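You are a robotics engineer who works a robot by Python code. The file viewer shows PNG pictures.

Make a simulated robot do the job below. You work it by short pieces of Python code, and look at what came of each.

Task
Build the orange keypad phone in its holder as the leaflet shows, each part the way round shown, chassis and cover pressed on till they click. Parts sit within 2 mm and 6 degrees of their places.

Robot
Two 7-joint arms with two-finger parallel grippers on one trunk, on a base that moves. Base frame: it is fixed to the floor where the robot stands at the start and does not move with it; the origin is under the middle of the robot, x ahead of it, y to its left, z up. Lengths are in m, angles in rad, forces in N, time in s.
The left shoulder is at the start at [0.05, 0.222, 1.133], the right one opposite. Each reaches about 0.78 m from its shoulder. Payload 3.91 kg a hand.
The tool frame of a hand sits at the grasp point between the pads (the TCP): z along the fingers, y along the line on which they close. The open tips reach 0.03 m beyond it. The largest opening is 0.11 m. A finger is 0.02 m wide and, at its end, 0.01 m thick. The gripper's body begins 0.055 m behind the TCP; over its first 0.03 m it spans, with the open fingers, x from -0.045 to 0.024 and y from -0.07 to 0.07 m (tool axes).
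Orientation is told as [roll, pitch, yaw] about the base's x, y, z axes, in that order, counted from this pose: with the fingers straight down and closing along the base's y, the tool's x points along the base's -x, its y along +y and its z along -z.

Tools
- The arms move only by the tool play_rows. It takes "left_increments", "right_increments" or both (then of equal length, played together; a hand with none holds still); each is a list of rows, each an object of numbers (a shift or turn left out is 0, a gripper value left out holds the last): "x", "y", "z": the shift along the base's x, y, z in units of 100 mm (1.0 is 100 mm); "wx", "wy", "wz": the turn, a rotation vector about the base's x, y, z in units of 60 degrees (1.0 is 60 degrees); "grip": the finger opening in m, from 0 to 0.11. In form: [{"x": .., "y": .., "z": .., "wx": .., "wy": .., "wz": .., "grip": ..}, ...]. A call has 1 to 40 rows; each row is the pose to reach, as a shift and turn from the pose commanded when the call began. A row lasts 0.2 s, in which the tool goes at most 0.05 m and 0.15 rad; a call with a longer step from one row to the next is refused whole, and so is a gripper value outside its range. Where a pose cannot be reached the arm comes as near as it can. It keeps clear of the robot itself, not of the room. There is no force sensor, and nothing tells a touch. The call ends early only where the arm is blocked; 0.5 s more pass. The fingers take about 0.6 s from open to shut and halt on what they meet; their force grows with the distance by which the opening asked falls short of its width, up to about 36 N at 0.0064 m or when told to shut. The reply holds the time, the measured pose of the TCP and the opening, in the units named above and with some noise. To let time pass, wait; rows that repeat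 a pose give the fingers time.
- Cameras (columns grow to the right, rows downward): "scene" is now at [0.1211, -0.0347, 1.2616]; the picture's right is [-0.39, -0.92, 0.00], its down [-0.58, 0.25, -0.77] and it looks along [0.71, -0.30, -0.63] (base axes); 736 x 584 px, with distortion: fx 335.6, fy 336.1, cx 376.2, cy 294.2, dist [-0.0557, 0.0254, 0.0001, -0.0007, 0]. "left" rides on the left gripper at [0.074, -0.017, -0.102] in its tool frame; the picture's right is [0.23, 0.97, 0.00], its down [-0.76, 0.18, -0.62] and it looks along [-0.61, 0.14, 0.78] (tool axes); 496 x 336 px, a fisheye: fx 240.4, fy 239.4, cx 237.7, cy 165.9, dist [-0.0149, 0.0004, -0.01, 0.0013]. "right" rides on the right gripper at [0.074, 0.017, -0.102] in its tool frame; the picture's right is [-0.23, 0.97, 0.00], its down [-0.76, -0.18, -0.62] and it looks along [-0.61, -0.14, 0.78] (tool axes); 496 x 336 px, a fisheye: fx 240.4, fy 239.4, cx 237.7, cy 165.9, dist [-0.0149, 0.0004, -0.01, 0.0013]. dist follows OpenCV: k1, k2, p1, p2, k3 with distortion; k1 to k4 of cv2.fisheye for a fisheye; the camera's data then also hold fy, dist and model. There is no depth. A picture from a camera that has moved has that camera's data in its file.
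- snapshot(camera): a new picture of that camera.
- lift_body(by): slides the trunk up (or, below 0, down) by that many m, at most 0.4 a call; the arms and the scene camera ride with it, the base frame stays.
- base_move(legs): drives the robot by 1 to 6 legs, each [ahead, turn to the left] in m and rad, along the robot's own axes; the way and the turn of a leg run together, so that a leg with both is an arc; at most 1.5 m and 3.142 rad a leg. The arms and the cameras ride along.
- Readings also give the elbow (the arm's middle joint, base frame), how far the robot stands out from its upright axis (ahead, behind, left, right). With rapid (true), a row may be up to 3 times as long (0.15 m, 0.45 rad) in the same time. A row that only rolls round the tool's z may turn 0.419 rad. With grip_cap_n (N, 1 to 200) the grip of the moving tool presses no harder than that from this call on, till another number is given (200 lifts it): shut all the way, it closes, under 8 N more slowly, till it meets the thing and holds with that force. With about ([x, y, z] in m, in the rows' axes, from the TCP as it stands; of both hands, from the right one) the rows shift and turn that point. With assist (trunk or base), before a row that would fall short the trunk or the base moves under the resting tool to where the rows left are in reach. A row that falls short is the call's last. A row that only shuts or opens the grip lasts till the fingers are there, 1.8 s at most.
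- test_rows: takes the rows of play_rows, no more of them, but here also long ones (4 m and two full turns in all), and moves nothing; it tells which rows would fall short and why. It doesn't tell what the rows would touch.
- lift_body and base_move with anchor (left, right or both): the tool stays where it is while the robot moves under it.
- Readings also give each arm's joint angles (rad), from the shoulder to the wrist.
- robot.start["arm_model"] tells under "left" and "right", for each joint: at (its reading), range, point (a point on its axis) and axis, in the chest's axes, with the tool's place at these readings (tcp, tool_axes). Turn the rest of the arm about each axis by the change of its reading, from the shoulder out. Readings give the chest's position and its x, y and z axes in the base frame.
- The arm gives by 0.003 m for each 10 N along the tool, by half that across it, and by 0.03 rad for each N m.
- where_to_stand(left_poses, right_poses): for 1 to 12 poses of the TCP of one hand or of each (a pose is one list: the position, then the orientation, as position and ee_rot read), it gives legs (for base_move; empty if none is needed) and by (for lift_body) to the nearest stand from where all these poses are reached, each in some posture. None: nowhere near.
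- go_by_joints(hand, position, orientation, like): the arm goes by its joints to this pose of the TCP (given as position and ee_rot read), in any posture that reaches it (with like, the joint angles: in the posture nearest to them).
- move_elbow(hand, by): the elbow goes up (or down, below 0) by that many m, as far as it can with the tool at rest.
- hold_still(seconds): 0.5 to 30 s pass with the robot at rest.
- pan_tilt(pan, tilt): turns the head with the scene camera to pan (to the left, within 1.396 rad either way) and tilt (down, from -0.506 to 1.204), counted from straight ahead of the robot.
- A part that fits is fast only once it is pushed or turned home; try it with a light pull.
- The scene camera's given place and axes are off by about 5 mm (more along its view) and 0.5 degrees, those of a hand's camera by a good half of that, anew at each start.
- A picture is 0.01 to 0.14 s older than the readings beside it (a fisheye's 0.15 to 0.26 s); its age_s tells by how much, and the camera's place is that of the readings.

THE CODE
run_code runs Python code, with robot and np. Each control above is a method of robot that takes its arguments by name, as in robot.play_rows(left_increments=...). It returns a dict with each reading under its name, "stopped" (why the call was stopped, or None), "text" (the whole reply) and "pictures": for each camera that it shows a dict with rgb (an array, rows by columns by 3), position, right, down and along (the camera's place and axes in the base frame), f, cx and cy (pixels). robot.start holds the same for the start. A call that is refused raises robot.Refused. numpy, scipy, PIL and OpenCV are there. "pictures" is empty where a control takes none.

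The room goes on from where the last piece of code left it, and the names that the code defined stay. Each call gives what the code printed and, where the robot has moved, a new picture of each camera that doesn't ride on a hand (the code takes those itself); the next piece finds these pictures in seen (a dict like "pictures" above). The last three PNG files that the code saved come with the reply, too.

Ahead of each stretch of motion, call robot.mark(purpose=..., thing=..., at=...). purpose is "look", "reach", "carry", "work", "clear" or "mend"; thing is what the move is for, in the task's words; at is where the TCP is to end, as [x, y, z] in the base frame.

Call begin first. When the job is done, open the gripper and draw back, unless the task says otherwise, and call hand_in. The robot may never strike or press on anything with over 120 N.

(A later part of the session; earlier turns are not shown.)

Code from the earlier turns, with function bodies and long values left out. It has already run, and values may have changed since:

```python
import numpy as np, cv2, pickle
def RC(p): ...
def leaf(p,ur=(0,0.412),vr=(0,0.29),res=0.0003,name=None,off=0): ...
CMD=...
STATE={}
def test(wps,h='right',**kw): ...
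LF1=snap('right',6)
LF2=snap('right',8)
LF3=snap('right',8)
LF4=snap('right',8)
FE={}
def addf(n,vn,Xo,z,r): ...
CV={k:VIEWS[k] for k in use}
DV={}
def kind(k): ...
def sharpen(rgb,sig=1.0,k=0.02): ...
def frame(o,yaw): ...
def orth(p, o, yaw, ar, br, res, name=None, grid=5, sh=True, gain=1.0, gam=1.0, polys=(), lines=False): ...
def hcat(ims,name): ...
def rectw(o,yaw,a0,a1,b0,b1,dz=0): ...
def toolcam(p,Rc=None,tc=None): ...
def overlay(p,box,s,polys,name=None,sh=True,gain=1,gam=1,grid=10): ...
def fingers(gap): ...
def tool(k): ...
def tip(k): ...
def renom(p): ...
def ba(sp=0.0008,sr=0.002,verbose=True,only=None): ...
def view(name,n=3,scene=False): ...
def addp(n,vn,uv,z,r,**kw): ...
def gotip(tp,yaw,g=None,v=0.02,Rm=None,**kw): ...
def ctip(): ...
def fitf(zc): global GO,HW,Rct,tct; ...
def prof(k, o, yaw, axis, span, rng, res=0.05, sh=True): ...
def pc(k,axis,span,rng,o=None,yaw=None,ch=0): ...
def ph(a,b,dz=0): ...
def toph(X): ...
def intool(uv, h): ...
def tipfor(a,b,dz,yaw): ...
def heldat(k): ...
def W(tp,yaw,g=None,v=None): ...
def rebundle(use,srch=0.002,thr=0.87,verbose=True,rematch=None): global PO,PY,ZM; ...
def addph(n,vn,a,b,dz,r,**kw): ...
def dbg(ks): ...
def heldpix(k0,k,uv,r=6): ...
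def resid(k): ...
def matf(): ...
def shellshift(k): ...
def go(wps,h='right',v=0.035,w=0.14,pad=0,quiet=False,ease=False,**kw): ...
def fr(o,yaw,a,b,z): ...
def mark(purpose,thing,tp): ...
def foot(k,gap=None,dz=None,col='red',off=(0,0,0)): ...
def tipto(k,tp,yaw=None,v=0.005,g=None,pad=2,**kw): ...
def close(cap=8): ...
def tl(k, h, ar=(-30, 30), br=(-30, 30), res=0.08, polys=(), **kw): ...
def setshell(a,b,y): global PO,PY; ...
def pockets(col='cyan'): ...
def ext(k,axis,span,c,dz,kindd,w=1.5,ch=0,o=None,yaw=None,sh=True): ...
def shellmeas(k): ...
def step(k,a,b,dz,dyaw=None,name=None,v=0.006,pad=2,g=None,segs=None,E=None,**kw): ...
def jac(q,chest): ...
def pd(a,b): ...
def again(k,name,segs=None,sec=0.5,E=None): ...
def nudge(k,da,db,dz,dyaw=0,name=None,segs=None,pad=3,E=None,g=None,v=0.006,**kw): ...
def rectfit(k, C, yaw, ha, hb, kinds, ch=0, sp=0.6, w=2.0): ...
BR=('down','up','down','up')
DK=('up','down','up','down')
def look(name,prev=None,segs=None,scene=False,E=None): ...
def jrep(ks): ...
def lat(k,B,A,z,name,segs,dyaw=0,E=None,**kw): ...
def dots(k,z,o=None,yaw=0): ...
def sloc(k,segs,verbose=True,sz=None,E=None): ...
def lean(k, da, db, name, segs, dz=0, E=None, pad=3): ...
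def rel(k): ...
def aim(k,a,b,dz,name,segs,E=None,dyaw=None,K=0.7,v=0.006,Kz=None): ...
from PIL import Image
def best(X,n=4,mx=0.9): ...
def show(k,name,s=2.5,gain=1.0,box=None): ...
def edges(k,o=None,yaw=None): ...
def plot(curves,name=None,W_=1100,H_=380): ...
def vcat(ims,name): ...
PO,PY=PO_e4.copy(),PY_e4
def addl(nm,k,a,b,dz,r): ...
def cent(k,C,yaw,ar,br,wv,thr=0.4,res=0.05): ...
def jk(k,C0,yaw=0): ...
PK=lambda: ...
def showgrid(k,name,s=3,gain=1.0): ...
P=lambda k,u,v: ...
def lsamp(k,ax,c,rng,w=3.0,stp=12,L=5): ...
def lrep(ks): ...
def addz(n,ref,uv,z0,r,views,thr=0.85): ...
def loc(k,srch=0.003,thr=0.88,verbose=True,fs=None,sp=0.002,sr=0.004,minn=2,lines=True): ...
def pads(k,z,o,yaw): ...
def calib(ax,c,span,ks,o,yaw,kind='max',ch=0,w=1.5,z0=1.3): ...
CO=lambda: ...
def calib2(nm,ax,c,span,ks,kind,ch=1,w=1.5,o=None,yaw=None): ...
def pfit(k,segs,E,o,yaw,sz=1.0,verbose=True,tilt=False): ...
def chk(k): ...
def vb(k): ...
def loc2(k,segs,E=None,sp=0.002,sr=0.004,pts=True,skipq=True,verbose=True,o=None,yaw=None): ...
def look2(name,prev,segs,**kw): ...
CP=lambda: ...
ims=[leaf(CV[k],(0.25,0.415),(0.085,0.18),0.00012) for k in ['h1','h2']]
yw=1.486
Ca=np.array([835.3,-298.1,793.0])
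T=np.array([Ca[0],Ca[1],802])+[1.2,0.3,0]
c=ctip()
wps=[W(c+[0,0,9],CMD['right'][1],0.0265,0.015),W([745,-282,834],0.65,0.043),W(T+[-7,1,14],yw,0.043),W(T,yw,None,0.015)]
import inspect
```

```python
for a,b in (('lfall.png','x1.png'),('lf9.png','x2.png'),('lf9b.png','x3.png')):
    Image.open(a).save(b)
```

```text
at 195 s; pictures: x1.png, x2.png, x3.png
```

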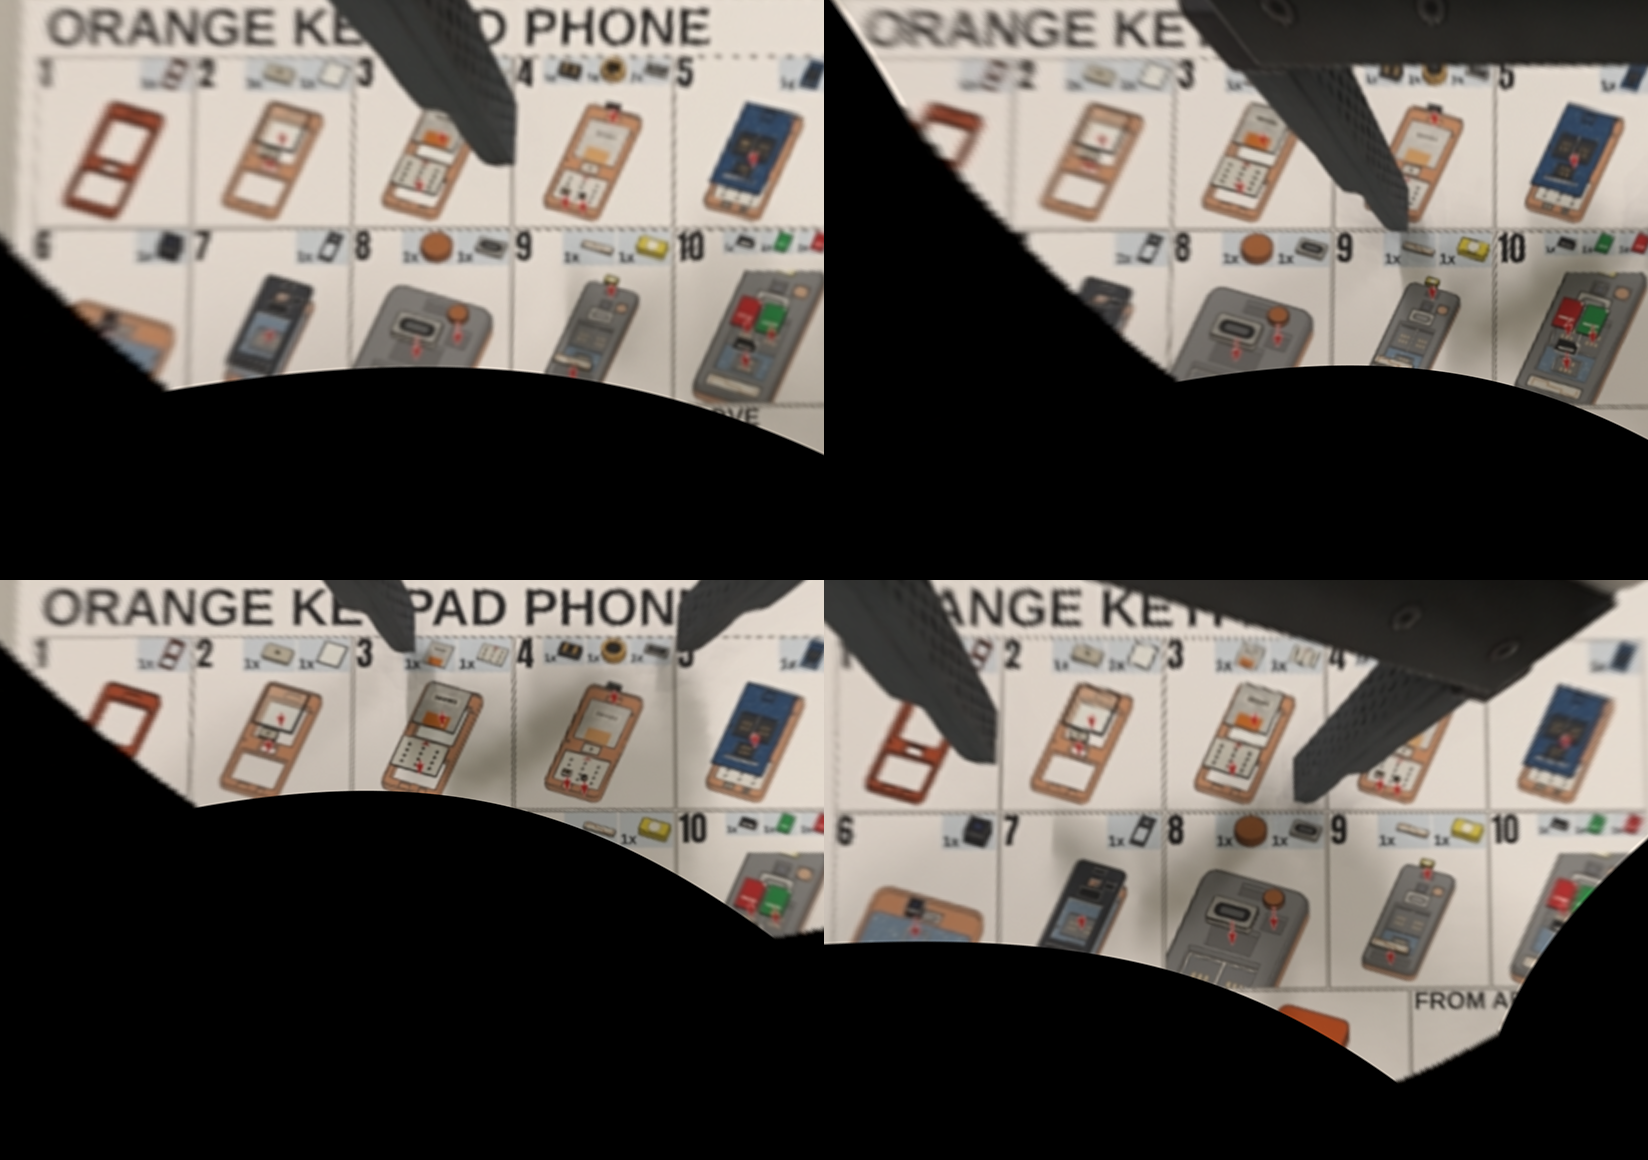

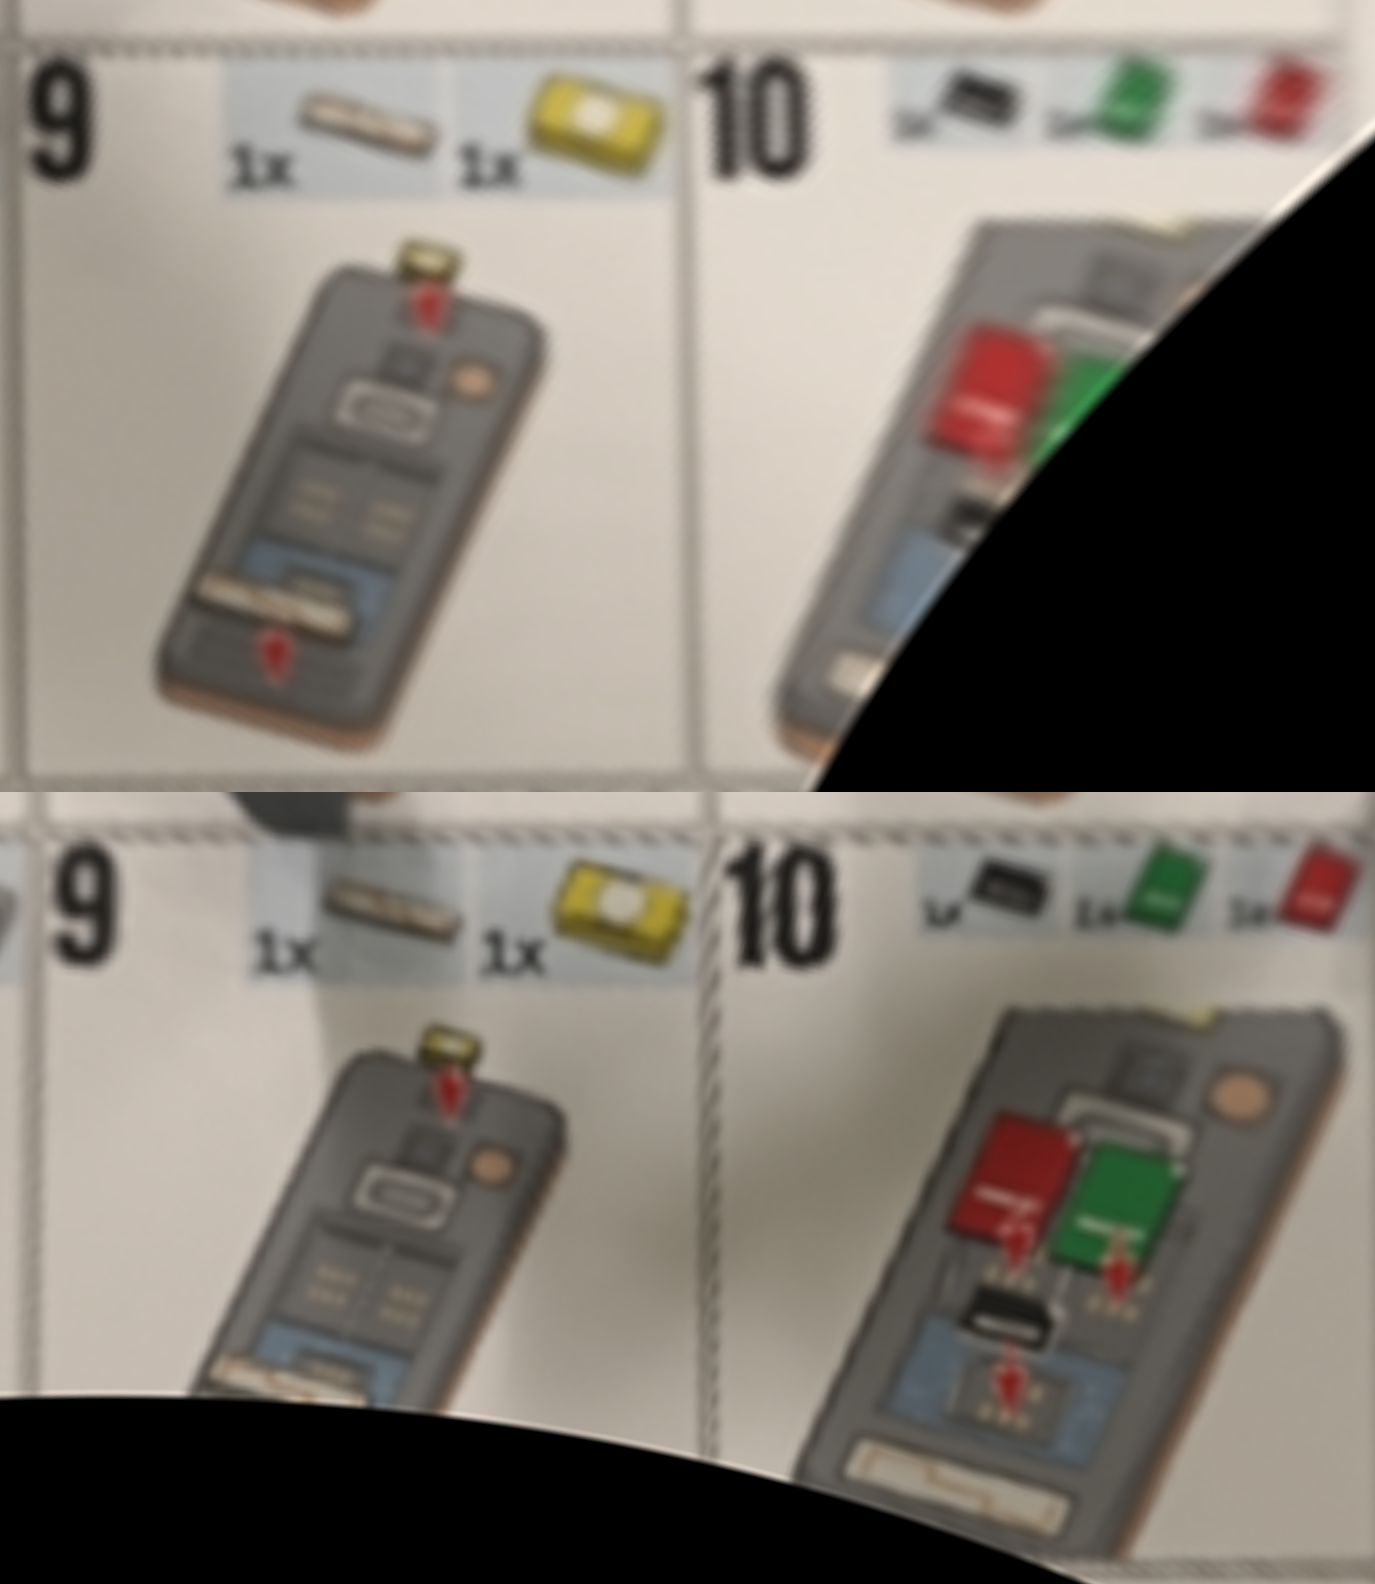

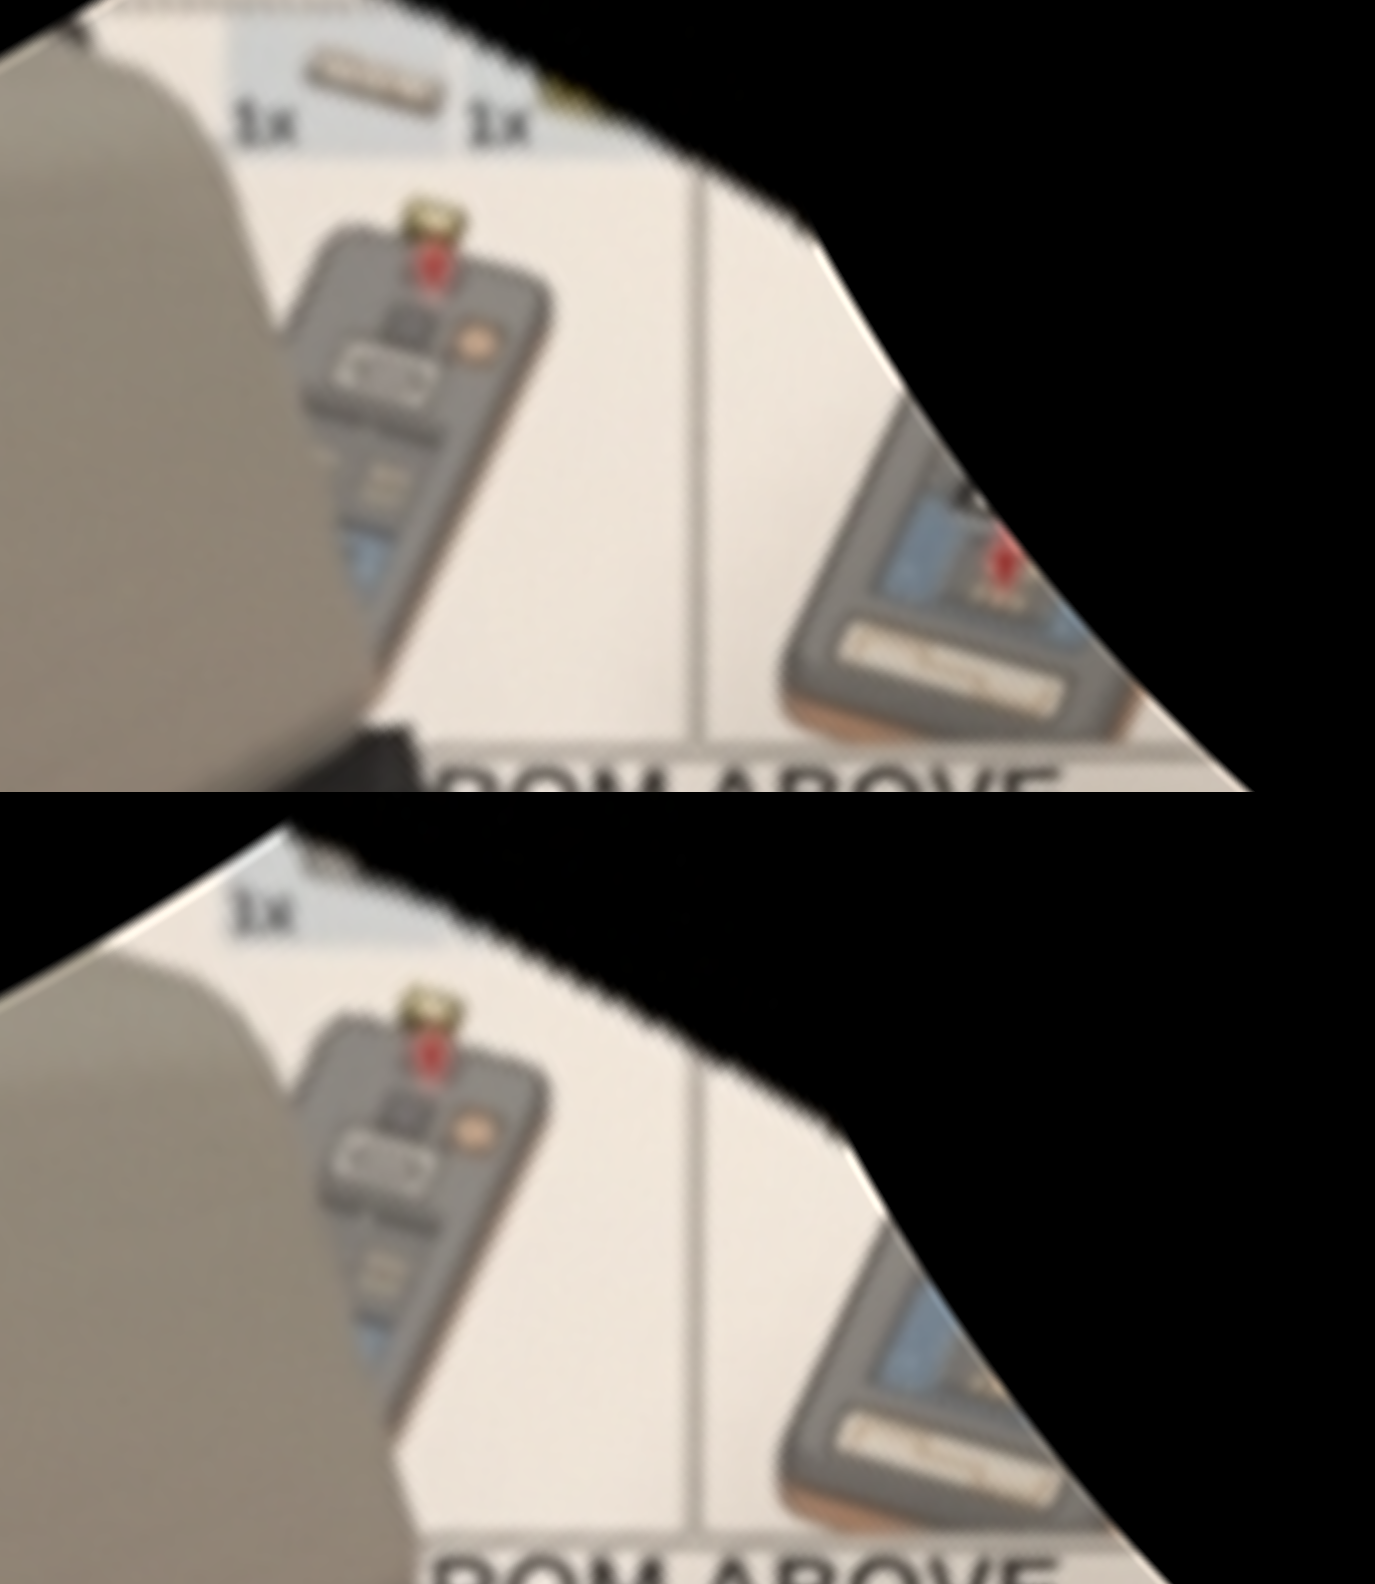

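```python
FE['ant']['gone']=True
SL=[('ldT',-4,4),('ldB',-4,4),('ldL',48.5,52),('ldR',48.5,52),('simM',-12,6),('simT',2,13),('simT',-13,-2)]
print(tip('a1')*1000, DV['a1'])
loc2('a1',SL)
print(BR,DK)
Ca2,ya,ha,hb=rectfit('a1',fr(Ca,1.486,0.3,-0.9,793),1.474,4.15,17.5,BR)
orth(CV['a1'],Ca2/1000,ya,(-20,20),(-35,35),0.06,name='a.png',polys=[(rectw(Ca2/1000,ya,-ha,ha,-hb,hb),'cyan')]+foot('a1',dz=793))
orth(CV['a1'],PO,PY,(-10,65),(-35,35),0.08,name='b.png',polys=CP(),gain=1.5)
```

```text
[ 834.77238983 -297.6270413   801.73055472] [ 0.00114816 -0.0003985  -0.00002408  0.00051851  0.00131393 -0.00048409]
a1 pts ['rsim'] lines {'K': 0.01, 'ldT': 0.92, 'ldB': 0.96, 'ldL': -0.06, 'ldR': 0.0, 'simM': -0.43, 'simT': -0.69}
  tip [ 834.4  -297.06  802.5 ] sdz 0.4 tip-cmd [-2.1   0.74  0.5 ] rot [-5.4 -9.   0.2]
('down', 'up', 'down', 'up') ('up', 'down', 'up', 'down')
a1 C [ 836.01 -297.    793.  ] yaw 1.4823 size 8.96 35.22 {'+a': (4.44, 4.52), '-a': (-4.46, -4.5), '+b': (17.51, 17.71), '-b': (-17.64, -17.58)}
at 195 s; pictures: a.png, b.png
```

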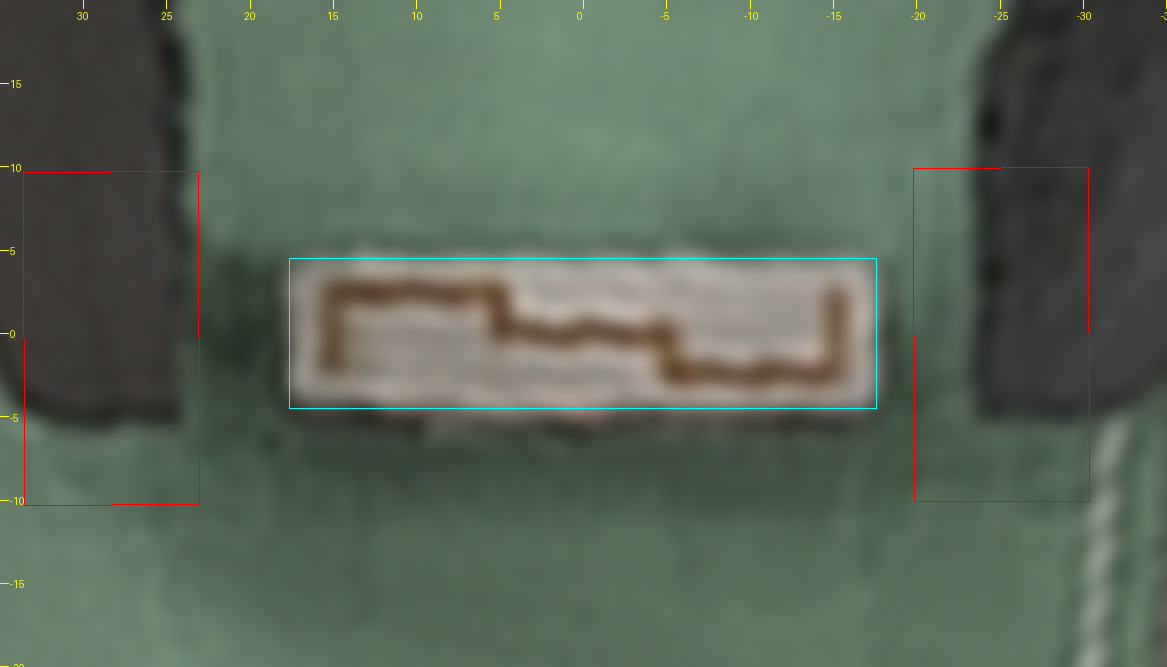

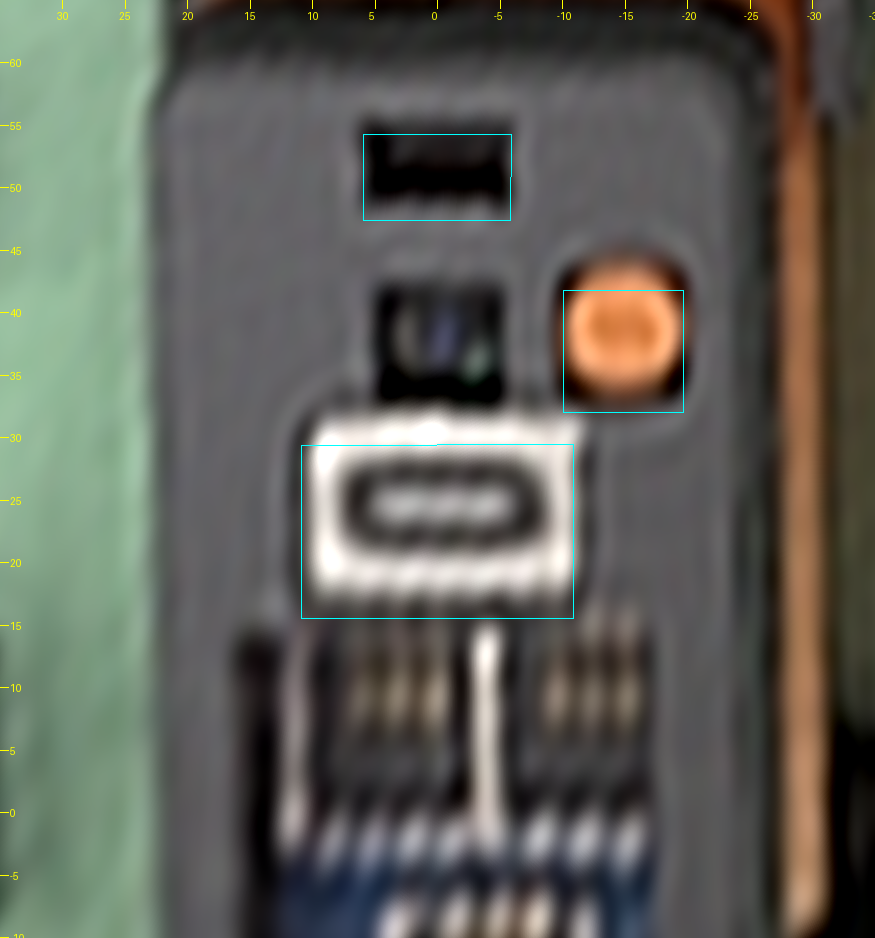

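```python
SL=[('ldT',-4,4),('ldB',-4,4),('ldL',48.5,52),('ldR',48.5,52),('simM',-10,10),('simL',-10,10),('simB',2,13),('simB',-13,-2)]
loc2('a1',SL)
Ca2,ya,ha,hb=rectfit('a1',fr(Ca,1.486,0.3,-0.9,793),1.474,4.15,17.5,BR)
orth(CV['a1'],PO,PY,(-20,65),(-35,35),0.08,name='b.png',polys=CP(),gain=1.5)
print(STATE['right_position'] if 'right_position' in STATE else list(STATE.keys()), ctip())
```

```text
a1 pts ['rsim'] lines {'K': 0.01, 'ldT': 0.14, 'ldB': 0.32, 'ldL': 0.08, 'ldR': 0.08, 'simM': -0.09, 'simL': -0.27, 'simB': -0.1}
  tip [ 834.61 -297.65  802.3 ] sdz 0.31 tip-cmd [-1.89  0.15  0.3 ] rot [-0.   0.5  1.5]
a1 C [ 836.05 -297.65  793.  ] yaw 1.4791 size 8.97 35.14 {'+a': (4.43, 4.53), '-a': (-4.47, -4.51), '+b': (17.45, 17.71), '-b': (-17.59, -17.53)}
[0.8356, -0.298, 0.8313] [ 836.5 -297.8  802. ]
at 195 s; pictures: b.png
```

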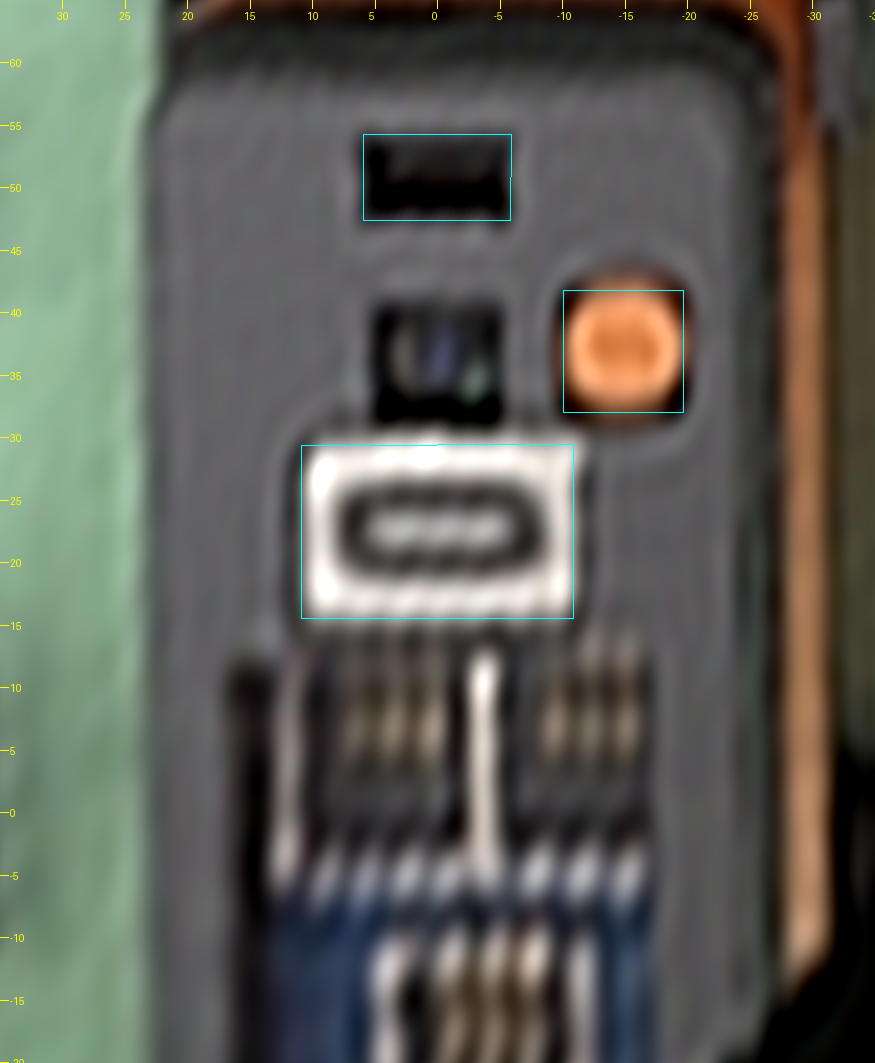

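```python
tg=fr(Ca2,ya,0,0,790.3)
mark('reach','antenna',tg)
tipto('a1',tg,ya,v=0.006,pad=2)
look2('a2','a1',SL)
Ca3,ya3,ha,hb=rectfit('a2',fr(Ca2,ya,0,0,792.5),ya,4.3,17.5,BR)
tl('a2',792.5-tip('a2')[2]*1000,(-15,15),(-35,35),0.06,name='a.png')
```

```text
move [  1.45   0.   -12.  ]
t 196.1 stop None err [-1.5  1.7 -0.1] rerr [-0.002 -0.001  0.002] gap 0.0429 q [ 1.41  0.84 -1.28  1.23  1.41 -1.69 -0.87] chest z 1.009 tilt [0.0, 0.0]
a2 pts ['rsim'] lines {'K': 0.01, 'ldT': 0.07, 'ldB': 0.47, 'ldL': 0.15, 'ldR': 0.14, 'simM': -0.16, 'simL': -0.44, 'simB': -0.11}
  tip [ 836.09 -297.33  789.69] sdz 0.31 tip-cmd [-1.86  0.46 -0.31] rot [0.5 0.2 0.3]
a2 C [ 836.16 -297.63  792.5 ] yaw 1.4835 size 8.9 35.51 {'+a': (4.43, 4.47), '-a': (-4.43, -4.47), '+b': (17.76, 17.74), '-b': (-17.79, -17.73)}
at 196 s; pictures: scene, a.png
```

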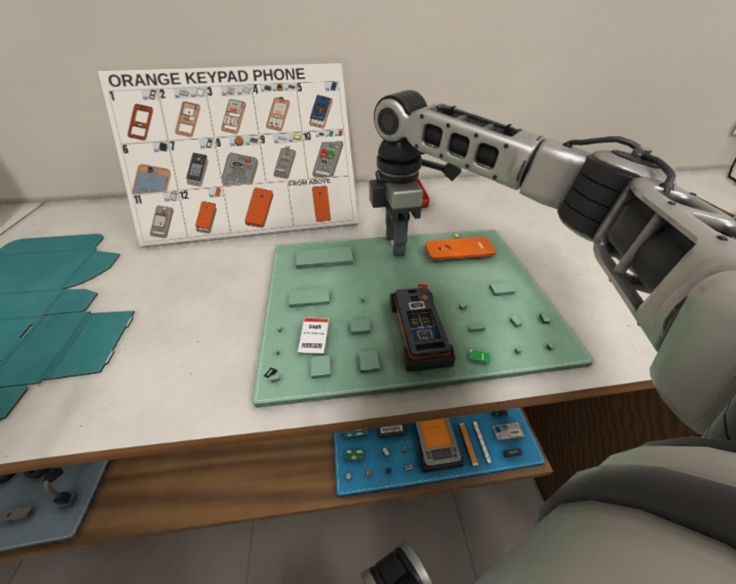

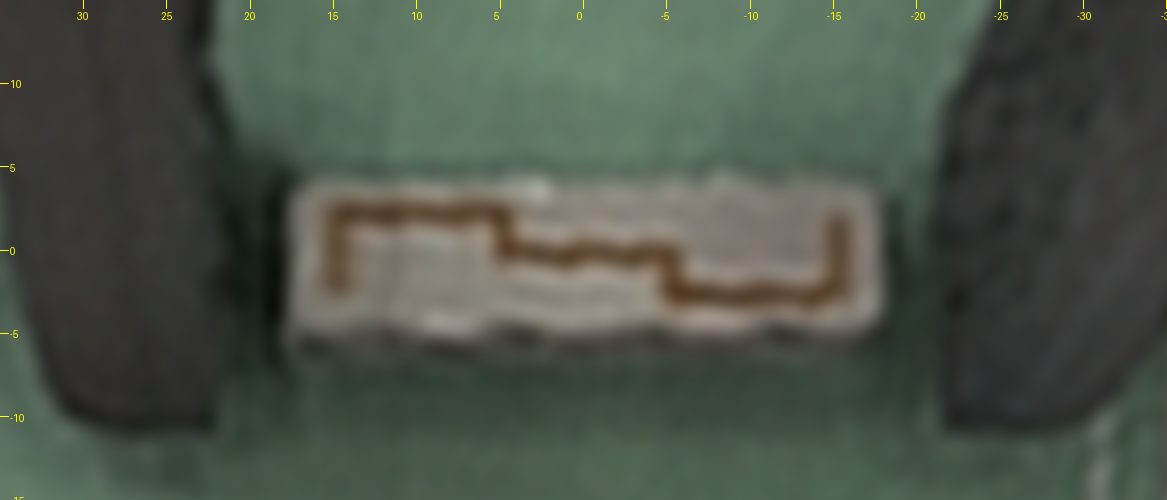

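```python
mark('reach','antenna',ctip()+[0,0,1.06])
go([W(ctip()+[0,0,1.06],CMD['right'][1],0.039)],v=0.006,quiet=True)
close(4.5)
look2('a3','a2',SL)
h=792.5-tip('a3')[2]*1000; print(h)
tl('a3',h,(-15,15),(-35,35),0.06,name='a.png')
rectfit('a3',fr(Ca3,ya3,0,0,792.5),ya3,4.3,17.5,BR)
rectfit('a3_t',[0,0,h],0,4.3,17.5,BR)
```

```text
t 197.5 stop None err [-0.3 -0.2 -0.2] rerr [-0.002 -0.001  0.002] gap 0.0353 q [ 1.41  0.84 -1.28  1.23  1.41 -1.69 -0.87] chest z 1.009 tilt [0.0, 0.0]
a3 pts ['rsim'] lines {'K': 0.0, 'ldT': 0.03, 'ldB': 0.41, 'ldL': 0.12, 'ldR': 0.14, 'simM': -0.21, 'simL': -0.15, 'simB': -0.08}
  tip [ 836.66 -298.05  791.61] sdz 0.37 tip-cmd [-1.29 -0.25  0.55] rot [ 0.6  0.4 -0.4]
0.8916012942888756
a3 C [ 836.48 -297.81  792.5 ] yaw 1.4814 size 8.97 35.14 {'+a': (4.51, 4.45), '-a': (-4.51, -4.47), '+b': (17.51, 17.65), '-b': (-17.4, -17.72)}
a3_t C [0.22 0.2  0.89] yaw 0.0046 size 8.96 35.12 {'+a': (4.52, 4.44), '-a': (-4.5, -4.46), '+b': (17.47, 17.61), '-b': (-17.42, -17.74)}
at 198 s; pictures: scene, a.png
```

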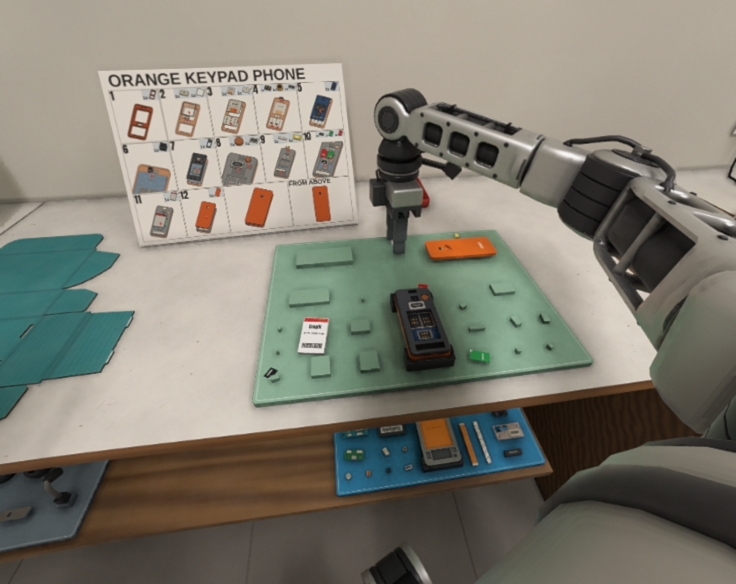

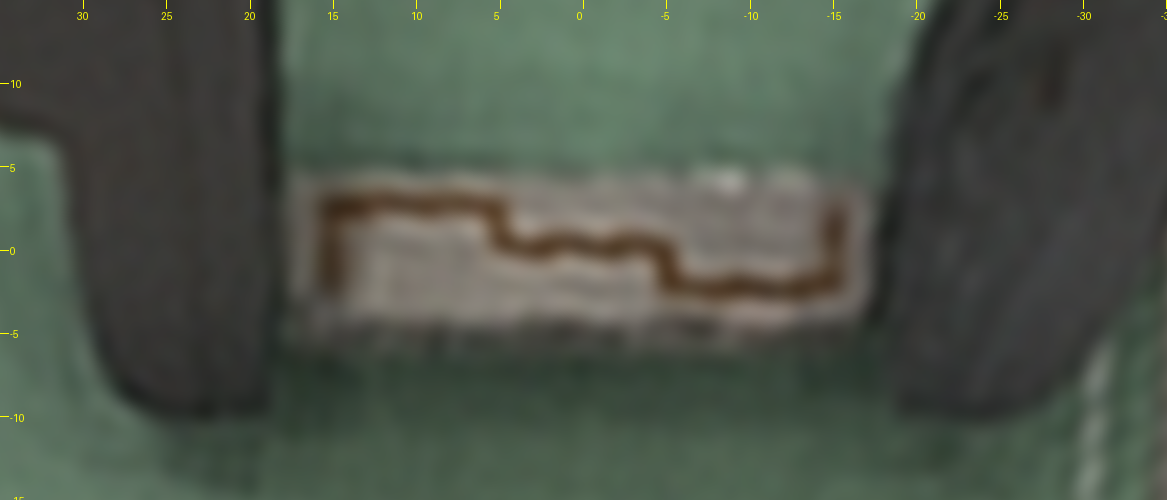

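```python
HELD=np.array([-0.2,0.2,-0.9])
tgt=tipfor(-50.1,0,7.0,PY)
mark('carry','antenna',tgt)
go([W(ctip()+[0,0,10],CMD['right'][1])],v=0.005,pad=2)
look2('a4','a3',SL)
tl('a4',h,(-15,15),(-35,35),0.06,name='a.png')
rectfit('a4_t',[0,0,h],0,4.3,17.5,BR)
print(tgt)
```

```text
t 198.4 stop None err [ 0.9  1.7 -1.5] rerr [-0.002 -0.001  0.002] gap 0.0353 q [ 1.42  0.83 -1.28  1.23  1.41 -1.71 -0.87] chest z 1.009 tilt [0.0, 0.0]
a4 pts ['rsim'] lines {'K': 0.01, 'ldT': 0.14, 'ldB': 0.34, 'ldL': 0.1, 'ldR': 0.12, 'simM': -0.34, 'simL': -0.06, 'simB': -0.1}
  tip [ 836.83 -297.01  800.44] sdz 0.33 tip-cmd [-1.12  0.79 -0.62] rot [-0.5 -1.4  0.9]
a4_t C [-0.78  0.32  0.89] yaw 0.0015 size 10.98 35.1 {'+a': (5.41, 5.37), '-a': (-5.59, -5.59), '+b': (17.56, 17.66), '-b': (-17.29, -17.69)}
[ 583.84657482 -249.24575674  824.05177056]
at 198 s; pictures: scene, a.png
```

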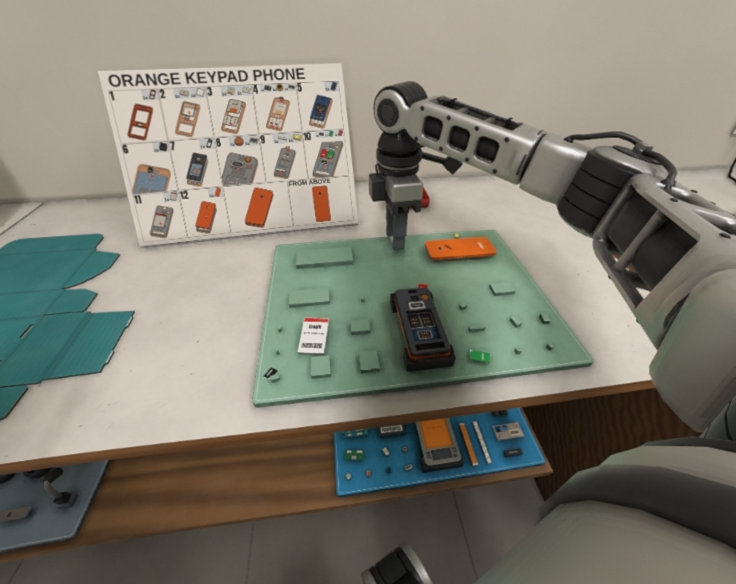

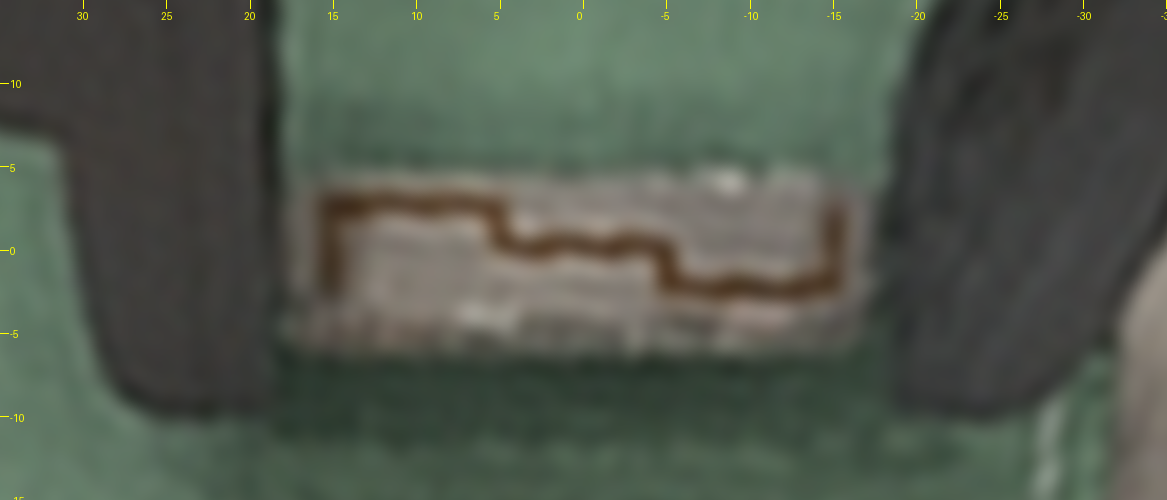

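```python
c=ctip(); tgt=tipfor(-50.1,0,7.0,PY)-np.array([-0.7,0.7,0.8])
wps=[W(c+[-8,2,30],1.44),W(c*0.5+tgt*0.5+[0,0,28],0.6),W(tgt+[10,-2,12],PY+0.03),W(tgt,PY,v=0.008)]
print(test(wps) if 'test' in globals() else '')
go(wps,v=0.03,pad=3)
SA=[('simB',2,13),('simB',-13,-2),('simM',-12,4),('sdT',-6,6),('sdB',-6,6),('sdL',-31,-23),('sdR',-31,-23),('bayR',-38,-20),('bayR',-20,5),('antB',2,15),('antB',-15,-2),('antL',-53,-48),('antR',-53,-48)]
look('a5',None)
showgrid('a5','a.png',2.5)
orth(CV['a5'],PO,PY,(-68,20),(-35,35),0.08,name='b.png',polys=CP(),gain=1.5)
```

```text
every row is in reach
t 202.3 stop None err [0.3 1.2 0.2] rerr [-0.001  0.     0.004] gap 0.0353 q [ 1.38  1.19 -1.21  2.38  1.66 -1.75  1.6 ] chest z 1.0071 tilt [0.0, 0.0]
a5 24 F med 0.15 tip [ 583.8  -249.56  823.97] tip-cmd [-0.74  0.39  0.72] rot [-0.4 -4.2  2.1] read-cmd [0.3 1.2 0.2] bad []
at 202 s; pictures: scene, a.png, b.png
```

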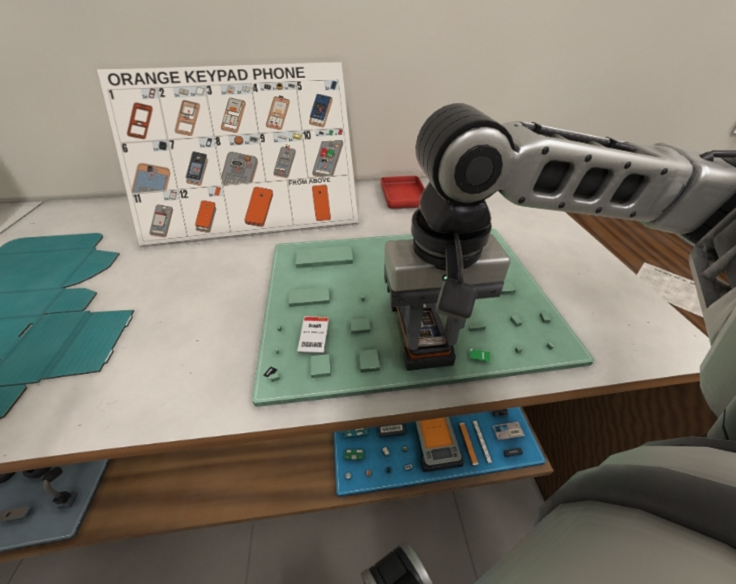

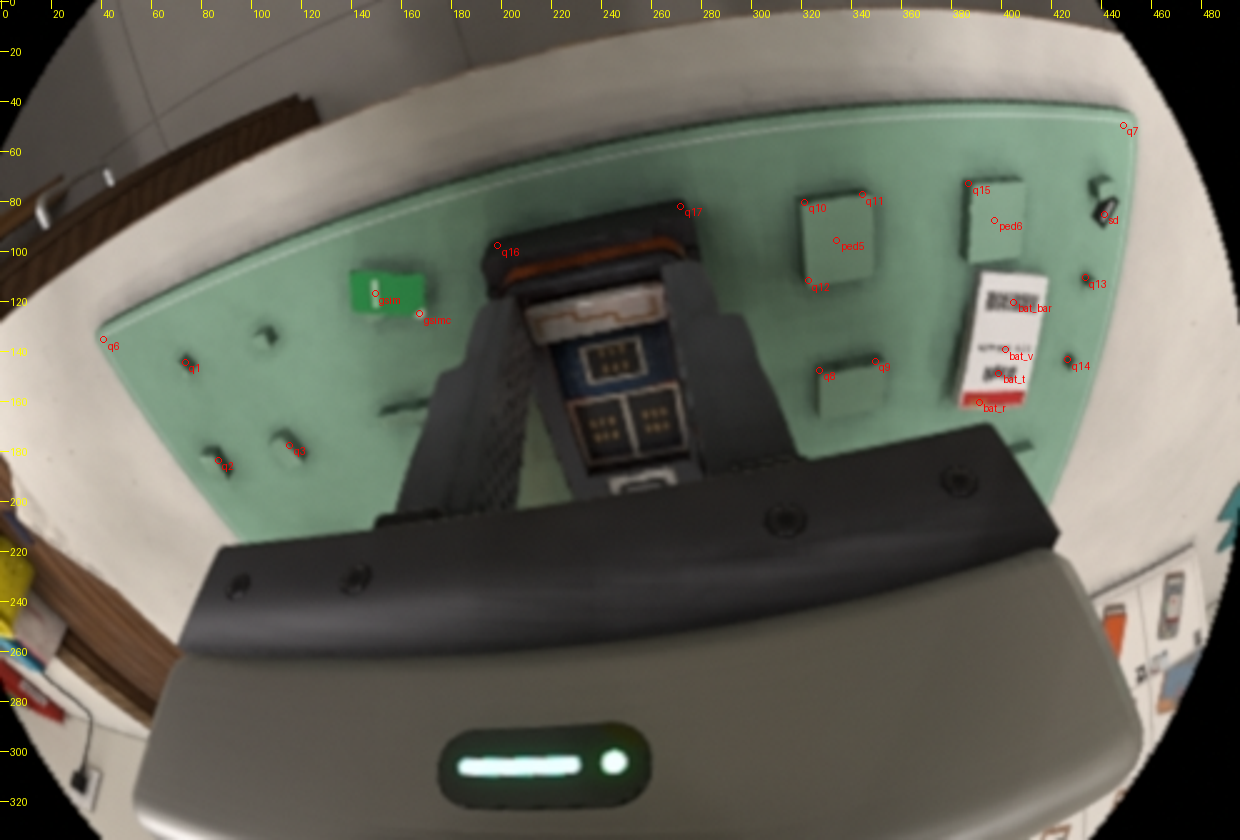

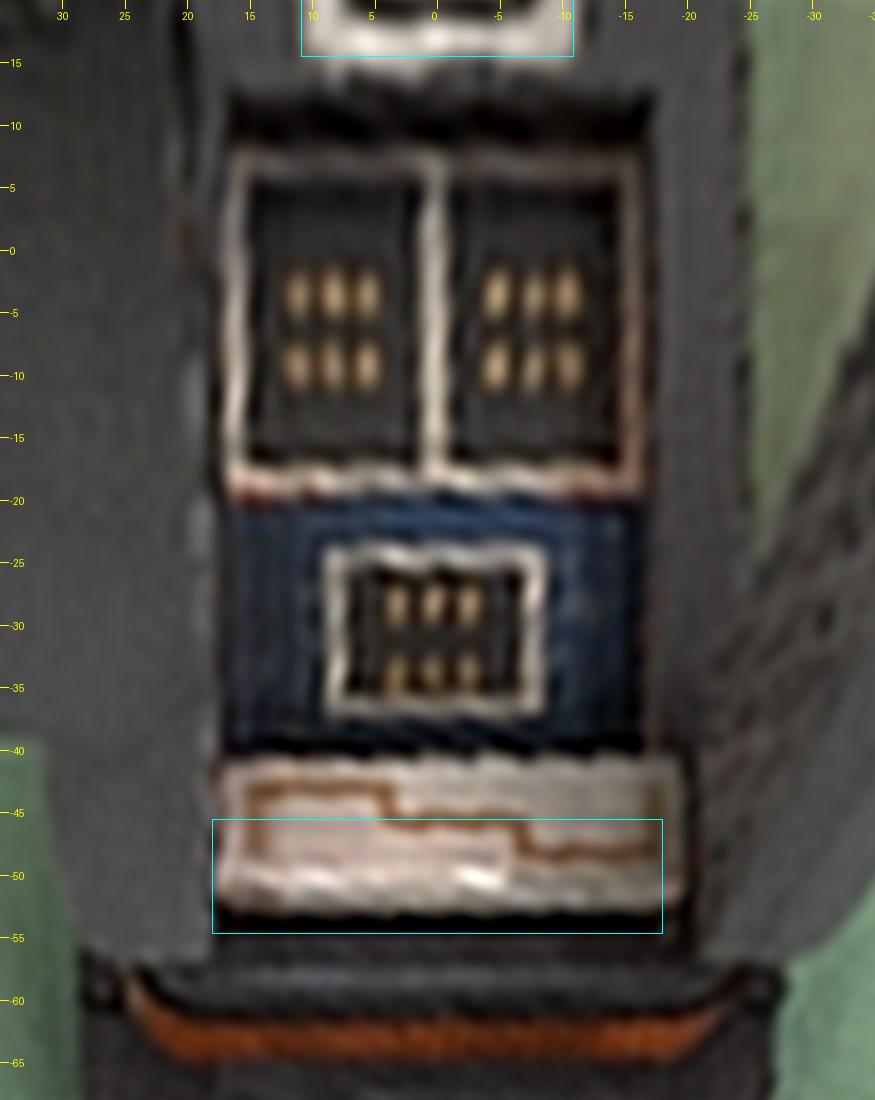

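```python
SA=[('simB',2,13),('simB',-13,-2),('simM',-12,8),('simT',2,13),('simT',-13,-2),('simR',-12,8),('sdT',-6,6),('sdB',-6,6),('sdL',-31,-23),('sdR',-31,-23),('bayR',-20,5),('antB',2,15),('antB',-15,-2)]
sloc('a5',SA)
tl('a5',h,(-15,15),(-35,35),0.06,name='a.png')
# trace-based centre in the tool frame
def antm(k,h=0.9):
    tl(k,h)
    e=lambda ax,s,c:ext(k+'_t',ax,s,c,0,'min',w=1.3,ch=2,o=np.array([0,0,h/1000]),yaw=0)
    r=dict(L=e('b',(-2,2),15.1),R=e('b',(-2,2),-14.9),l2=e('b',(0.7,2),5.2),r2=e('b',(-1.7,-0.4),-4.9),T=e('a',(7,13),2.7),M=e('a',(-3,3),0.3),B=e('a',(-13,-7),-2.2))
    print(k,r,'a',round((r['T']+r['M']+r['B'])/3,2),'b',round((r['L']+r['R'])/2,2),'len',round(r['L']-r['R'],2),'T-B',round(r['T']-r['B'],2))
for k in('a3','a4','a5'): antm(k)
print(heldat('a5'))
```

```text
shell shift [ 0.45 -0.58 -0.8 ] -0.0095 res simB:-0.04 simB:0.03 simM:0.05 simT:-0.10 simT:-0.26 simR:0.03 sdT:0.04 sdB:-0.04 sdL:0.04 sdR:-0.00 bayR:-0.31 antB:0.16 antB:0.17
a3 {'L': 15.14, 'R': -15.02, 'l2': 5.06, 'r2': -5.06, 'T': 2.76, 'M': 0.2, 'B': -2.34} a 0.21 b 0.06 len 30.16 T-B 5.1
a4 {'L': 15.16, 'R': -14.98, 'l2': 5.06, 'r2': -5.04, 'T': 2.76, 'M': 0.2, 'B': -2.36} a 0.2 b 0.09 len 30.14 T-B 5.12
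a5 {'L': 15.12, 'R': -15.04, 'l2': 5.1, 'r2': -5.06, 'T': 2.8, 'M': 0.3, 'B': -2.24} a 0.29 b 0.04 len 30.16 T-B 5.04
(array([-50.21,  -0.05,   8.33]), np.float64(7.43), array([ 0.0004, -0.0042,  0.0024]))
at 202 s; pictures: a.png
```

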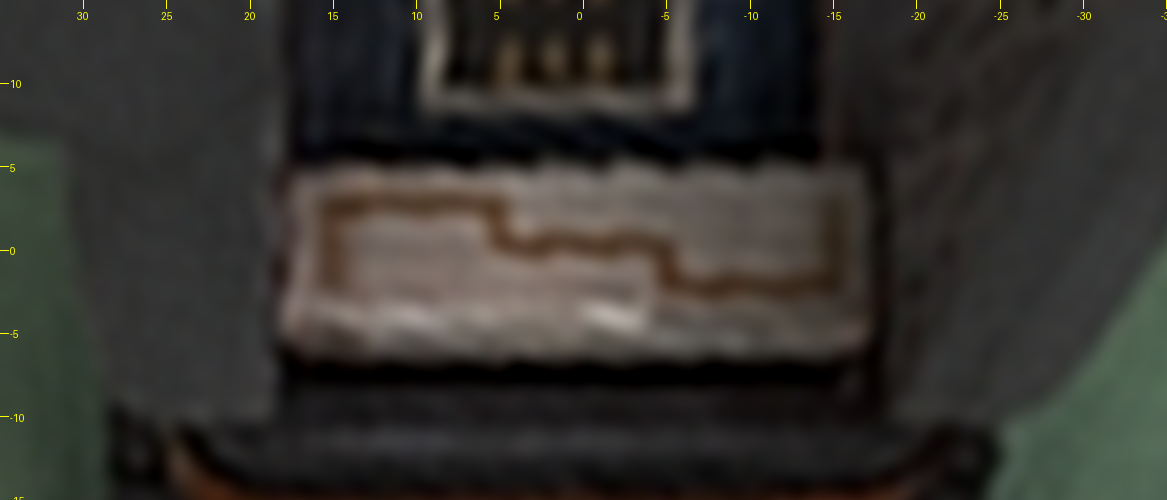

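```python
HELD=np.array([-0.2,0.05,-1.0])
SER=['a5']; rel('a5')
aim('a5',-50.1,0,3.6,'a6',SA,K=0.7)
antm('a6')
orth(CV['a6'],PO,PY,(-68,-20),(-35,35),0.06,name='b.png',polys=CP(),gain=1.5)
```

```text
aim [ 0.11  0.2  -3.83]
a6 25 F med 0.15 tip [ 584.81 -249.95  819.85] tip-cmd [ 0.12 -0.18  0.43] rot [-1.  -3.3  2.6] read-cmd [ 0.3  0.7 -0.7] bad ['sd', 'bat_r']
shell shift [ 0.14 -0.49 -0.45] -0.0088 res simB:0.10 simB:0.11 simM:0.01 simT:-0.18 simT:0.07 simR:0.03 sdT:0.08 sdB:0.04 sdL:0.02 sdR:0.08 bayR:-0.23 antB:-0.24 antB:-0.17
HELD at [-48.85  -0.46   3.95] 2.95 [-0.0004 -0.0034  0.0023]
tilt [0.0, 0.0] 203.2
a6 {'L': 15.12, 'R': -15.08, 'l2': 5.1, 'r2': -5.08, 'T': 2.86, 'M': 0.34, 'B': -2.2} a 0.33 b 0.02 len 30.2 T-B 5.06
at 203 s; pictures: scene, b.png
```

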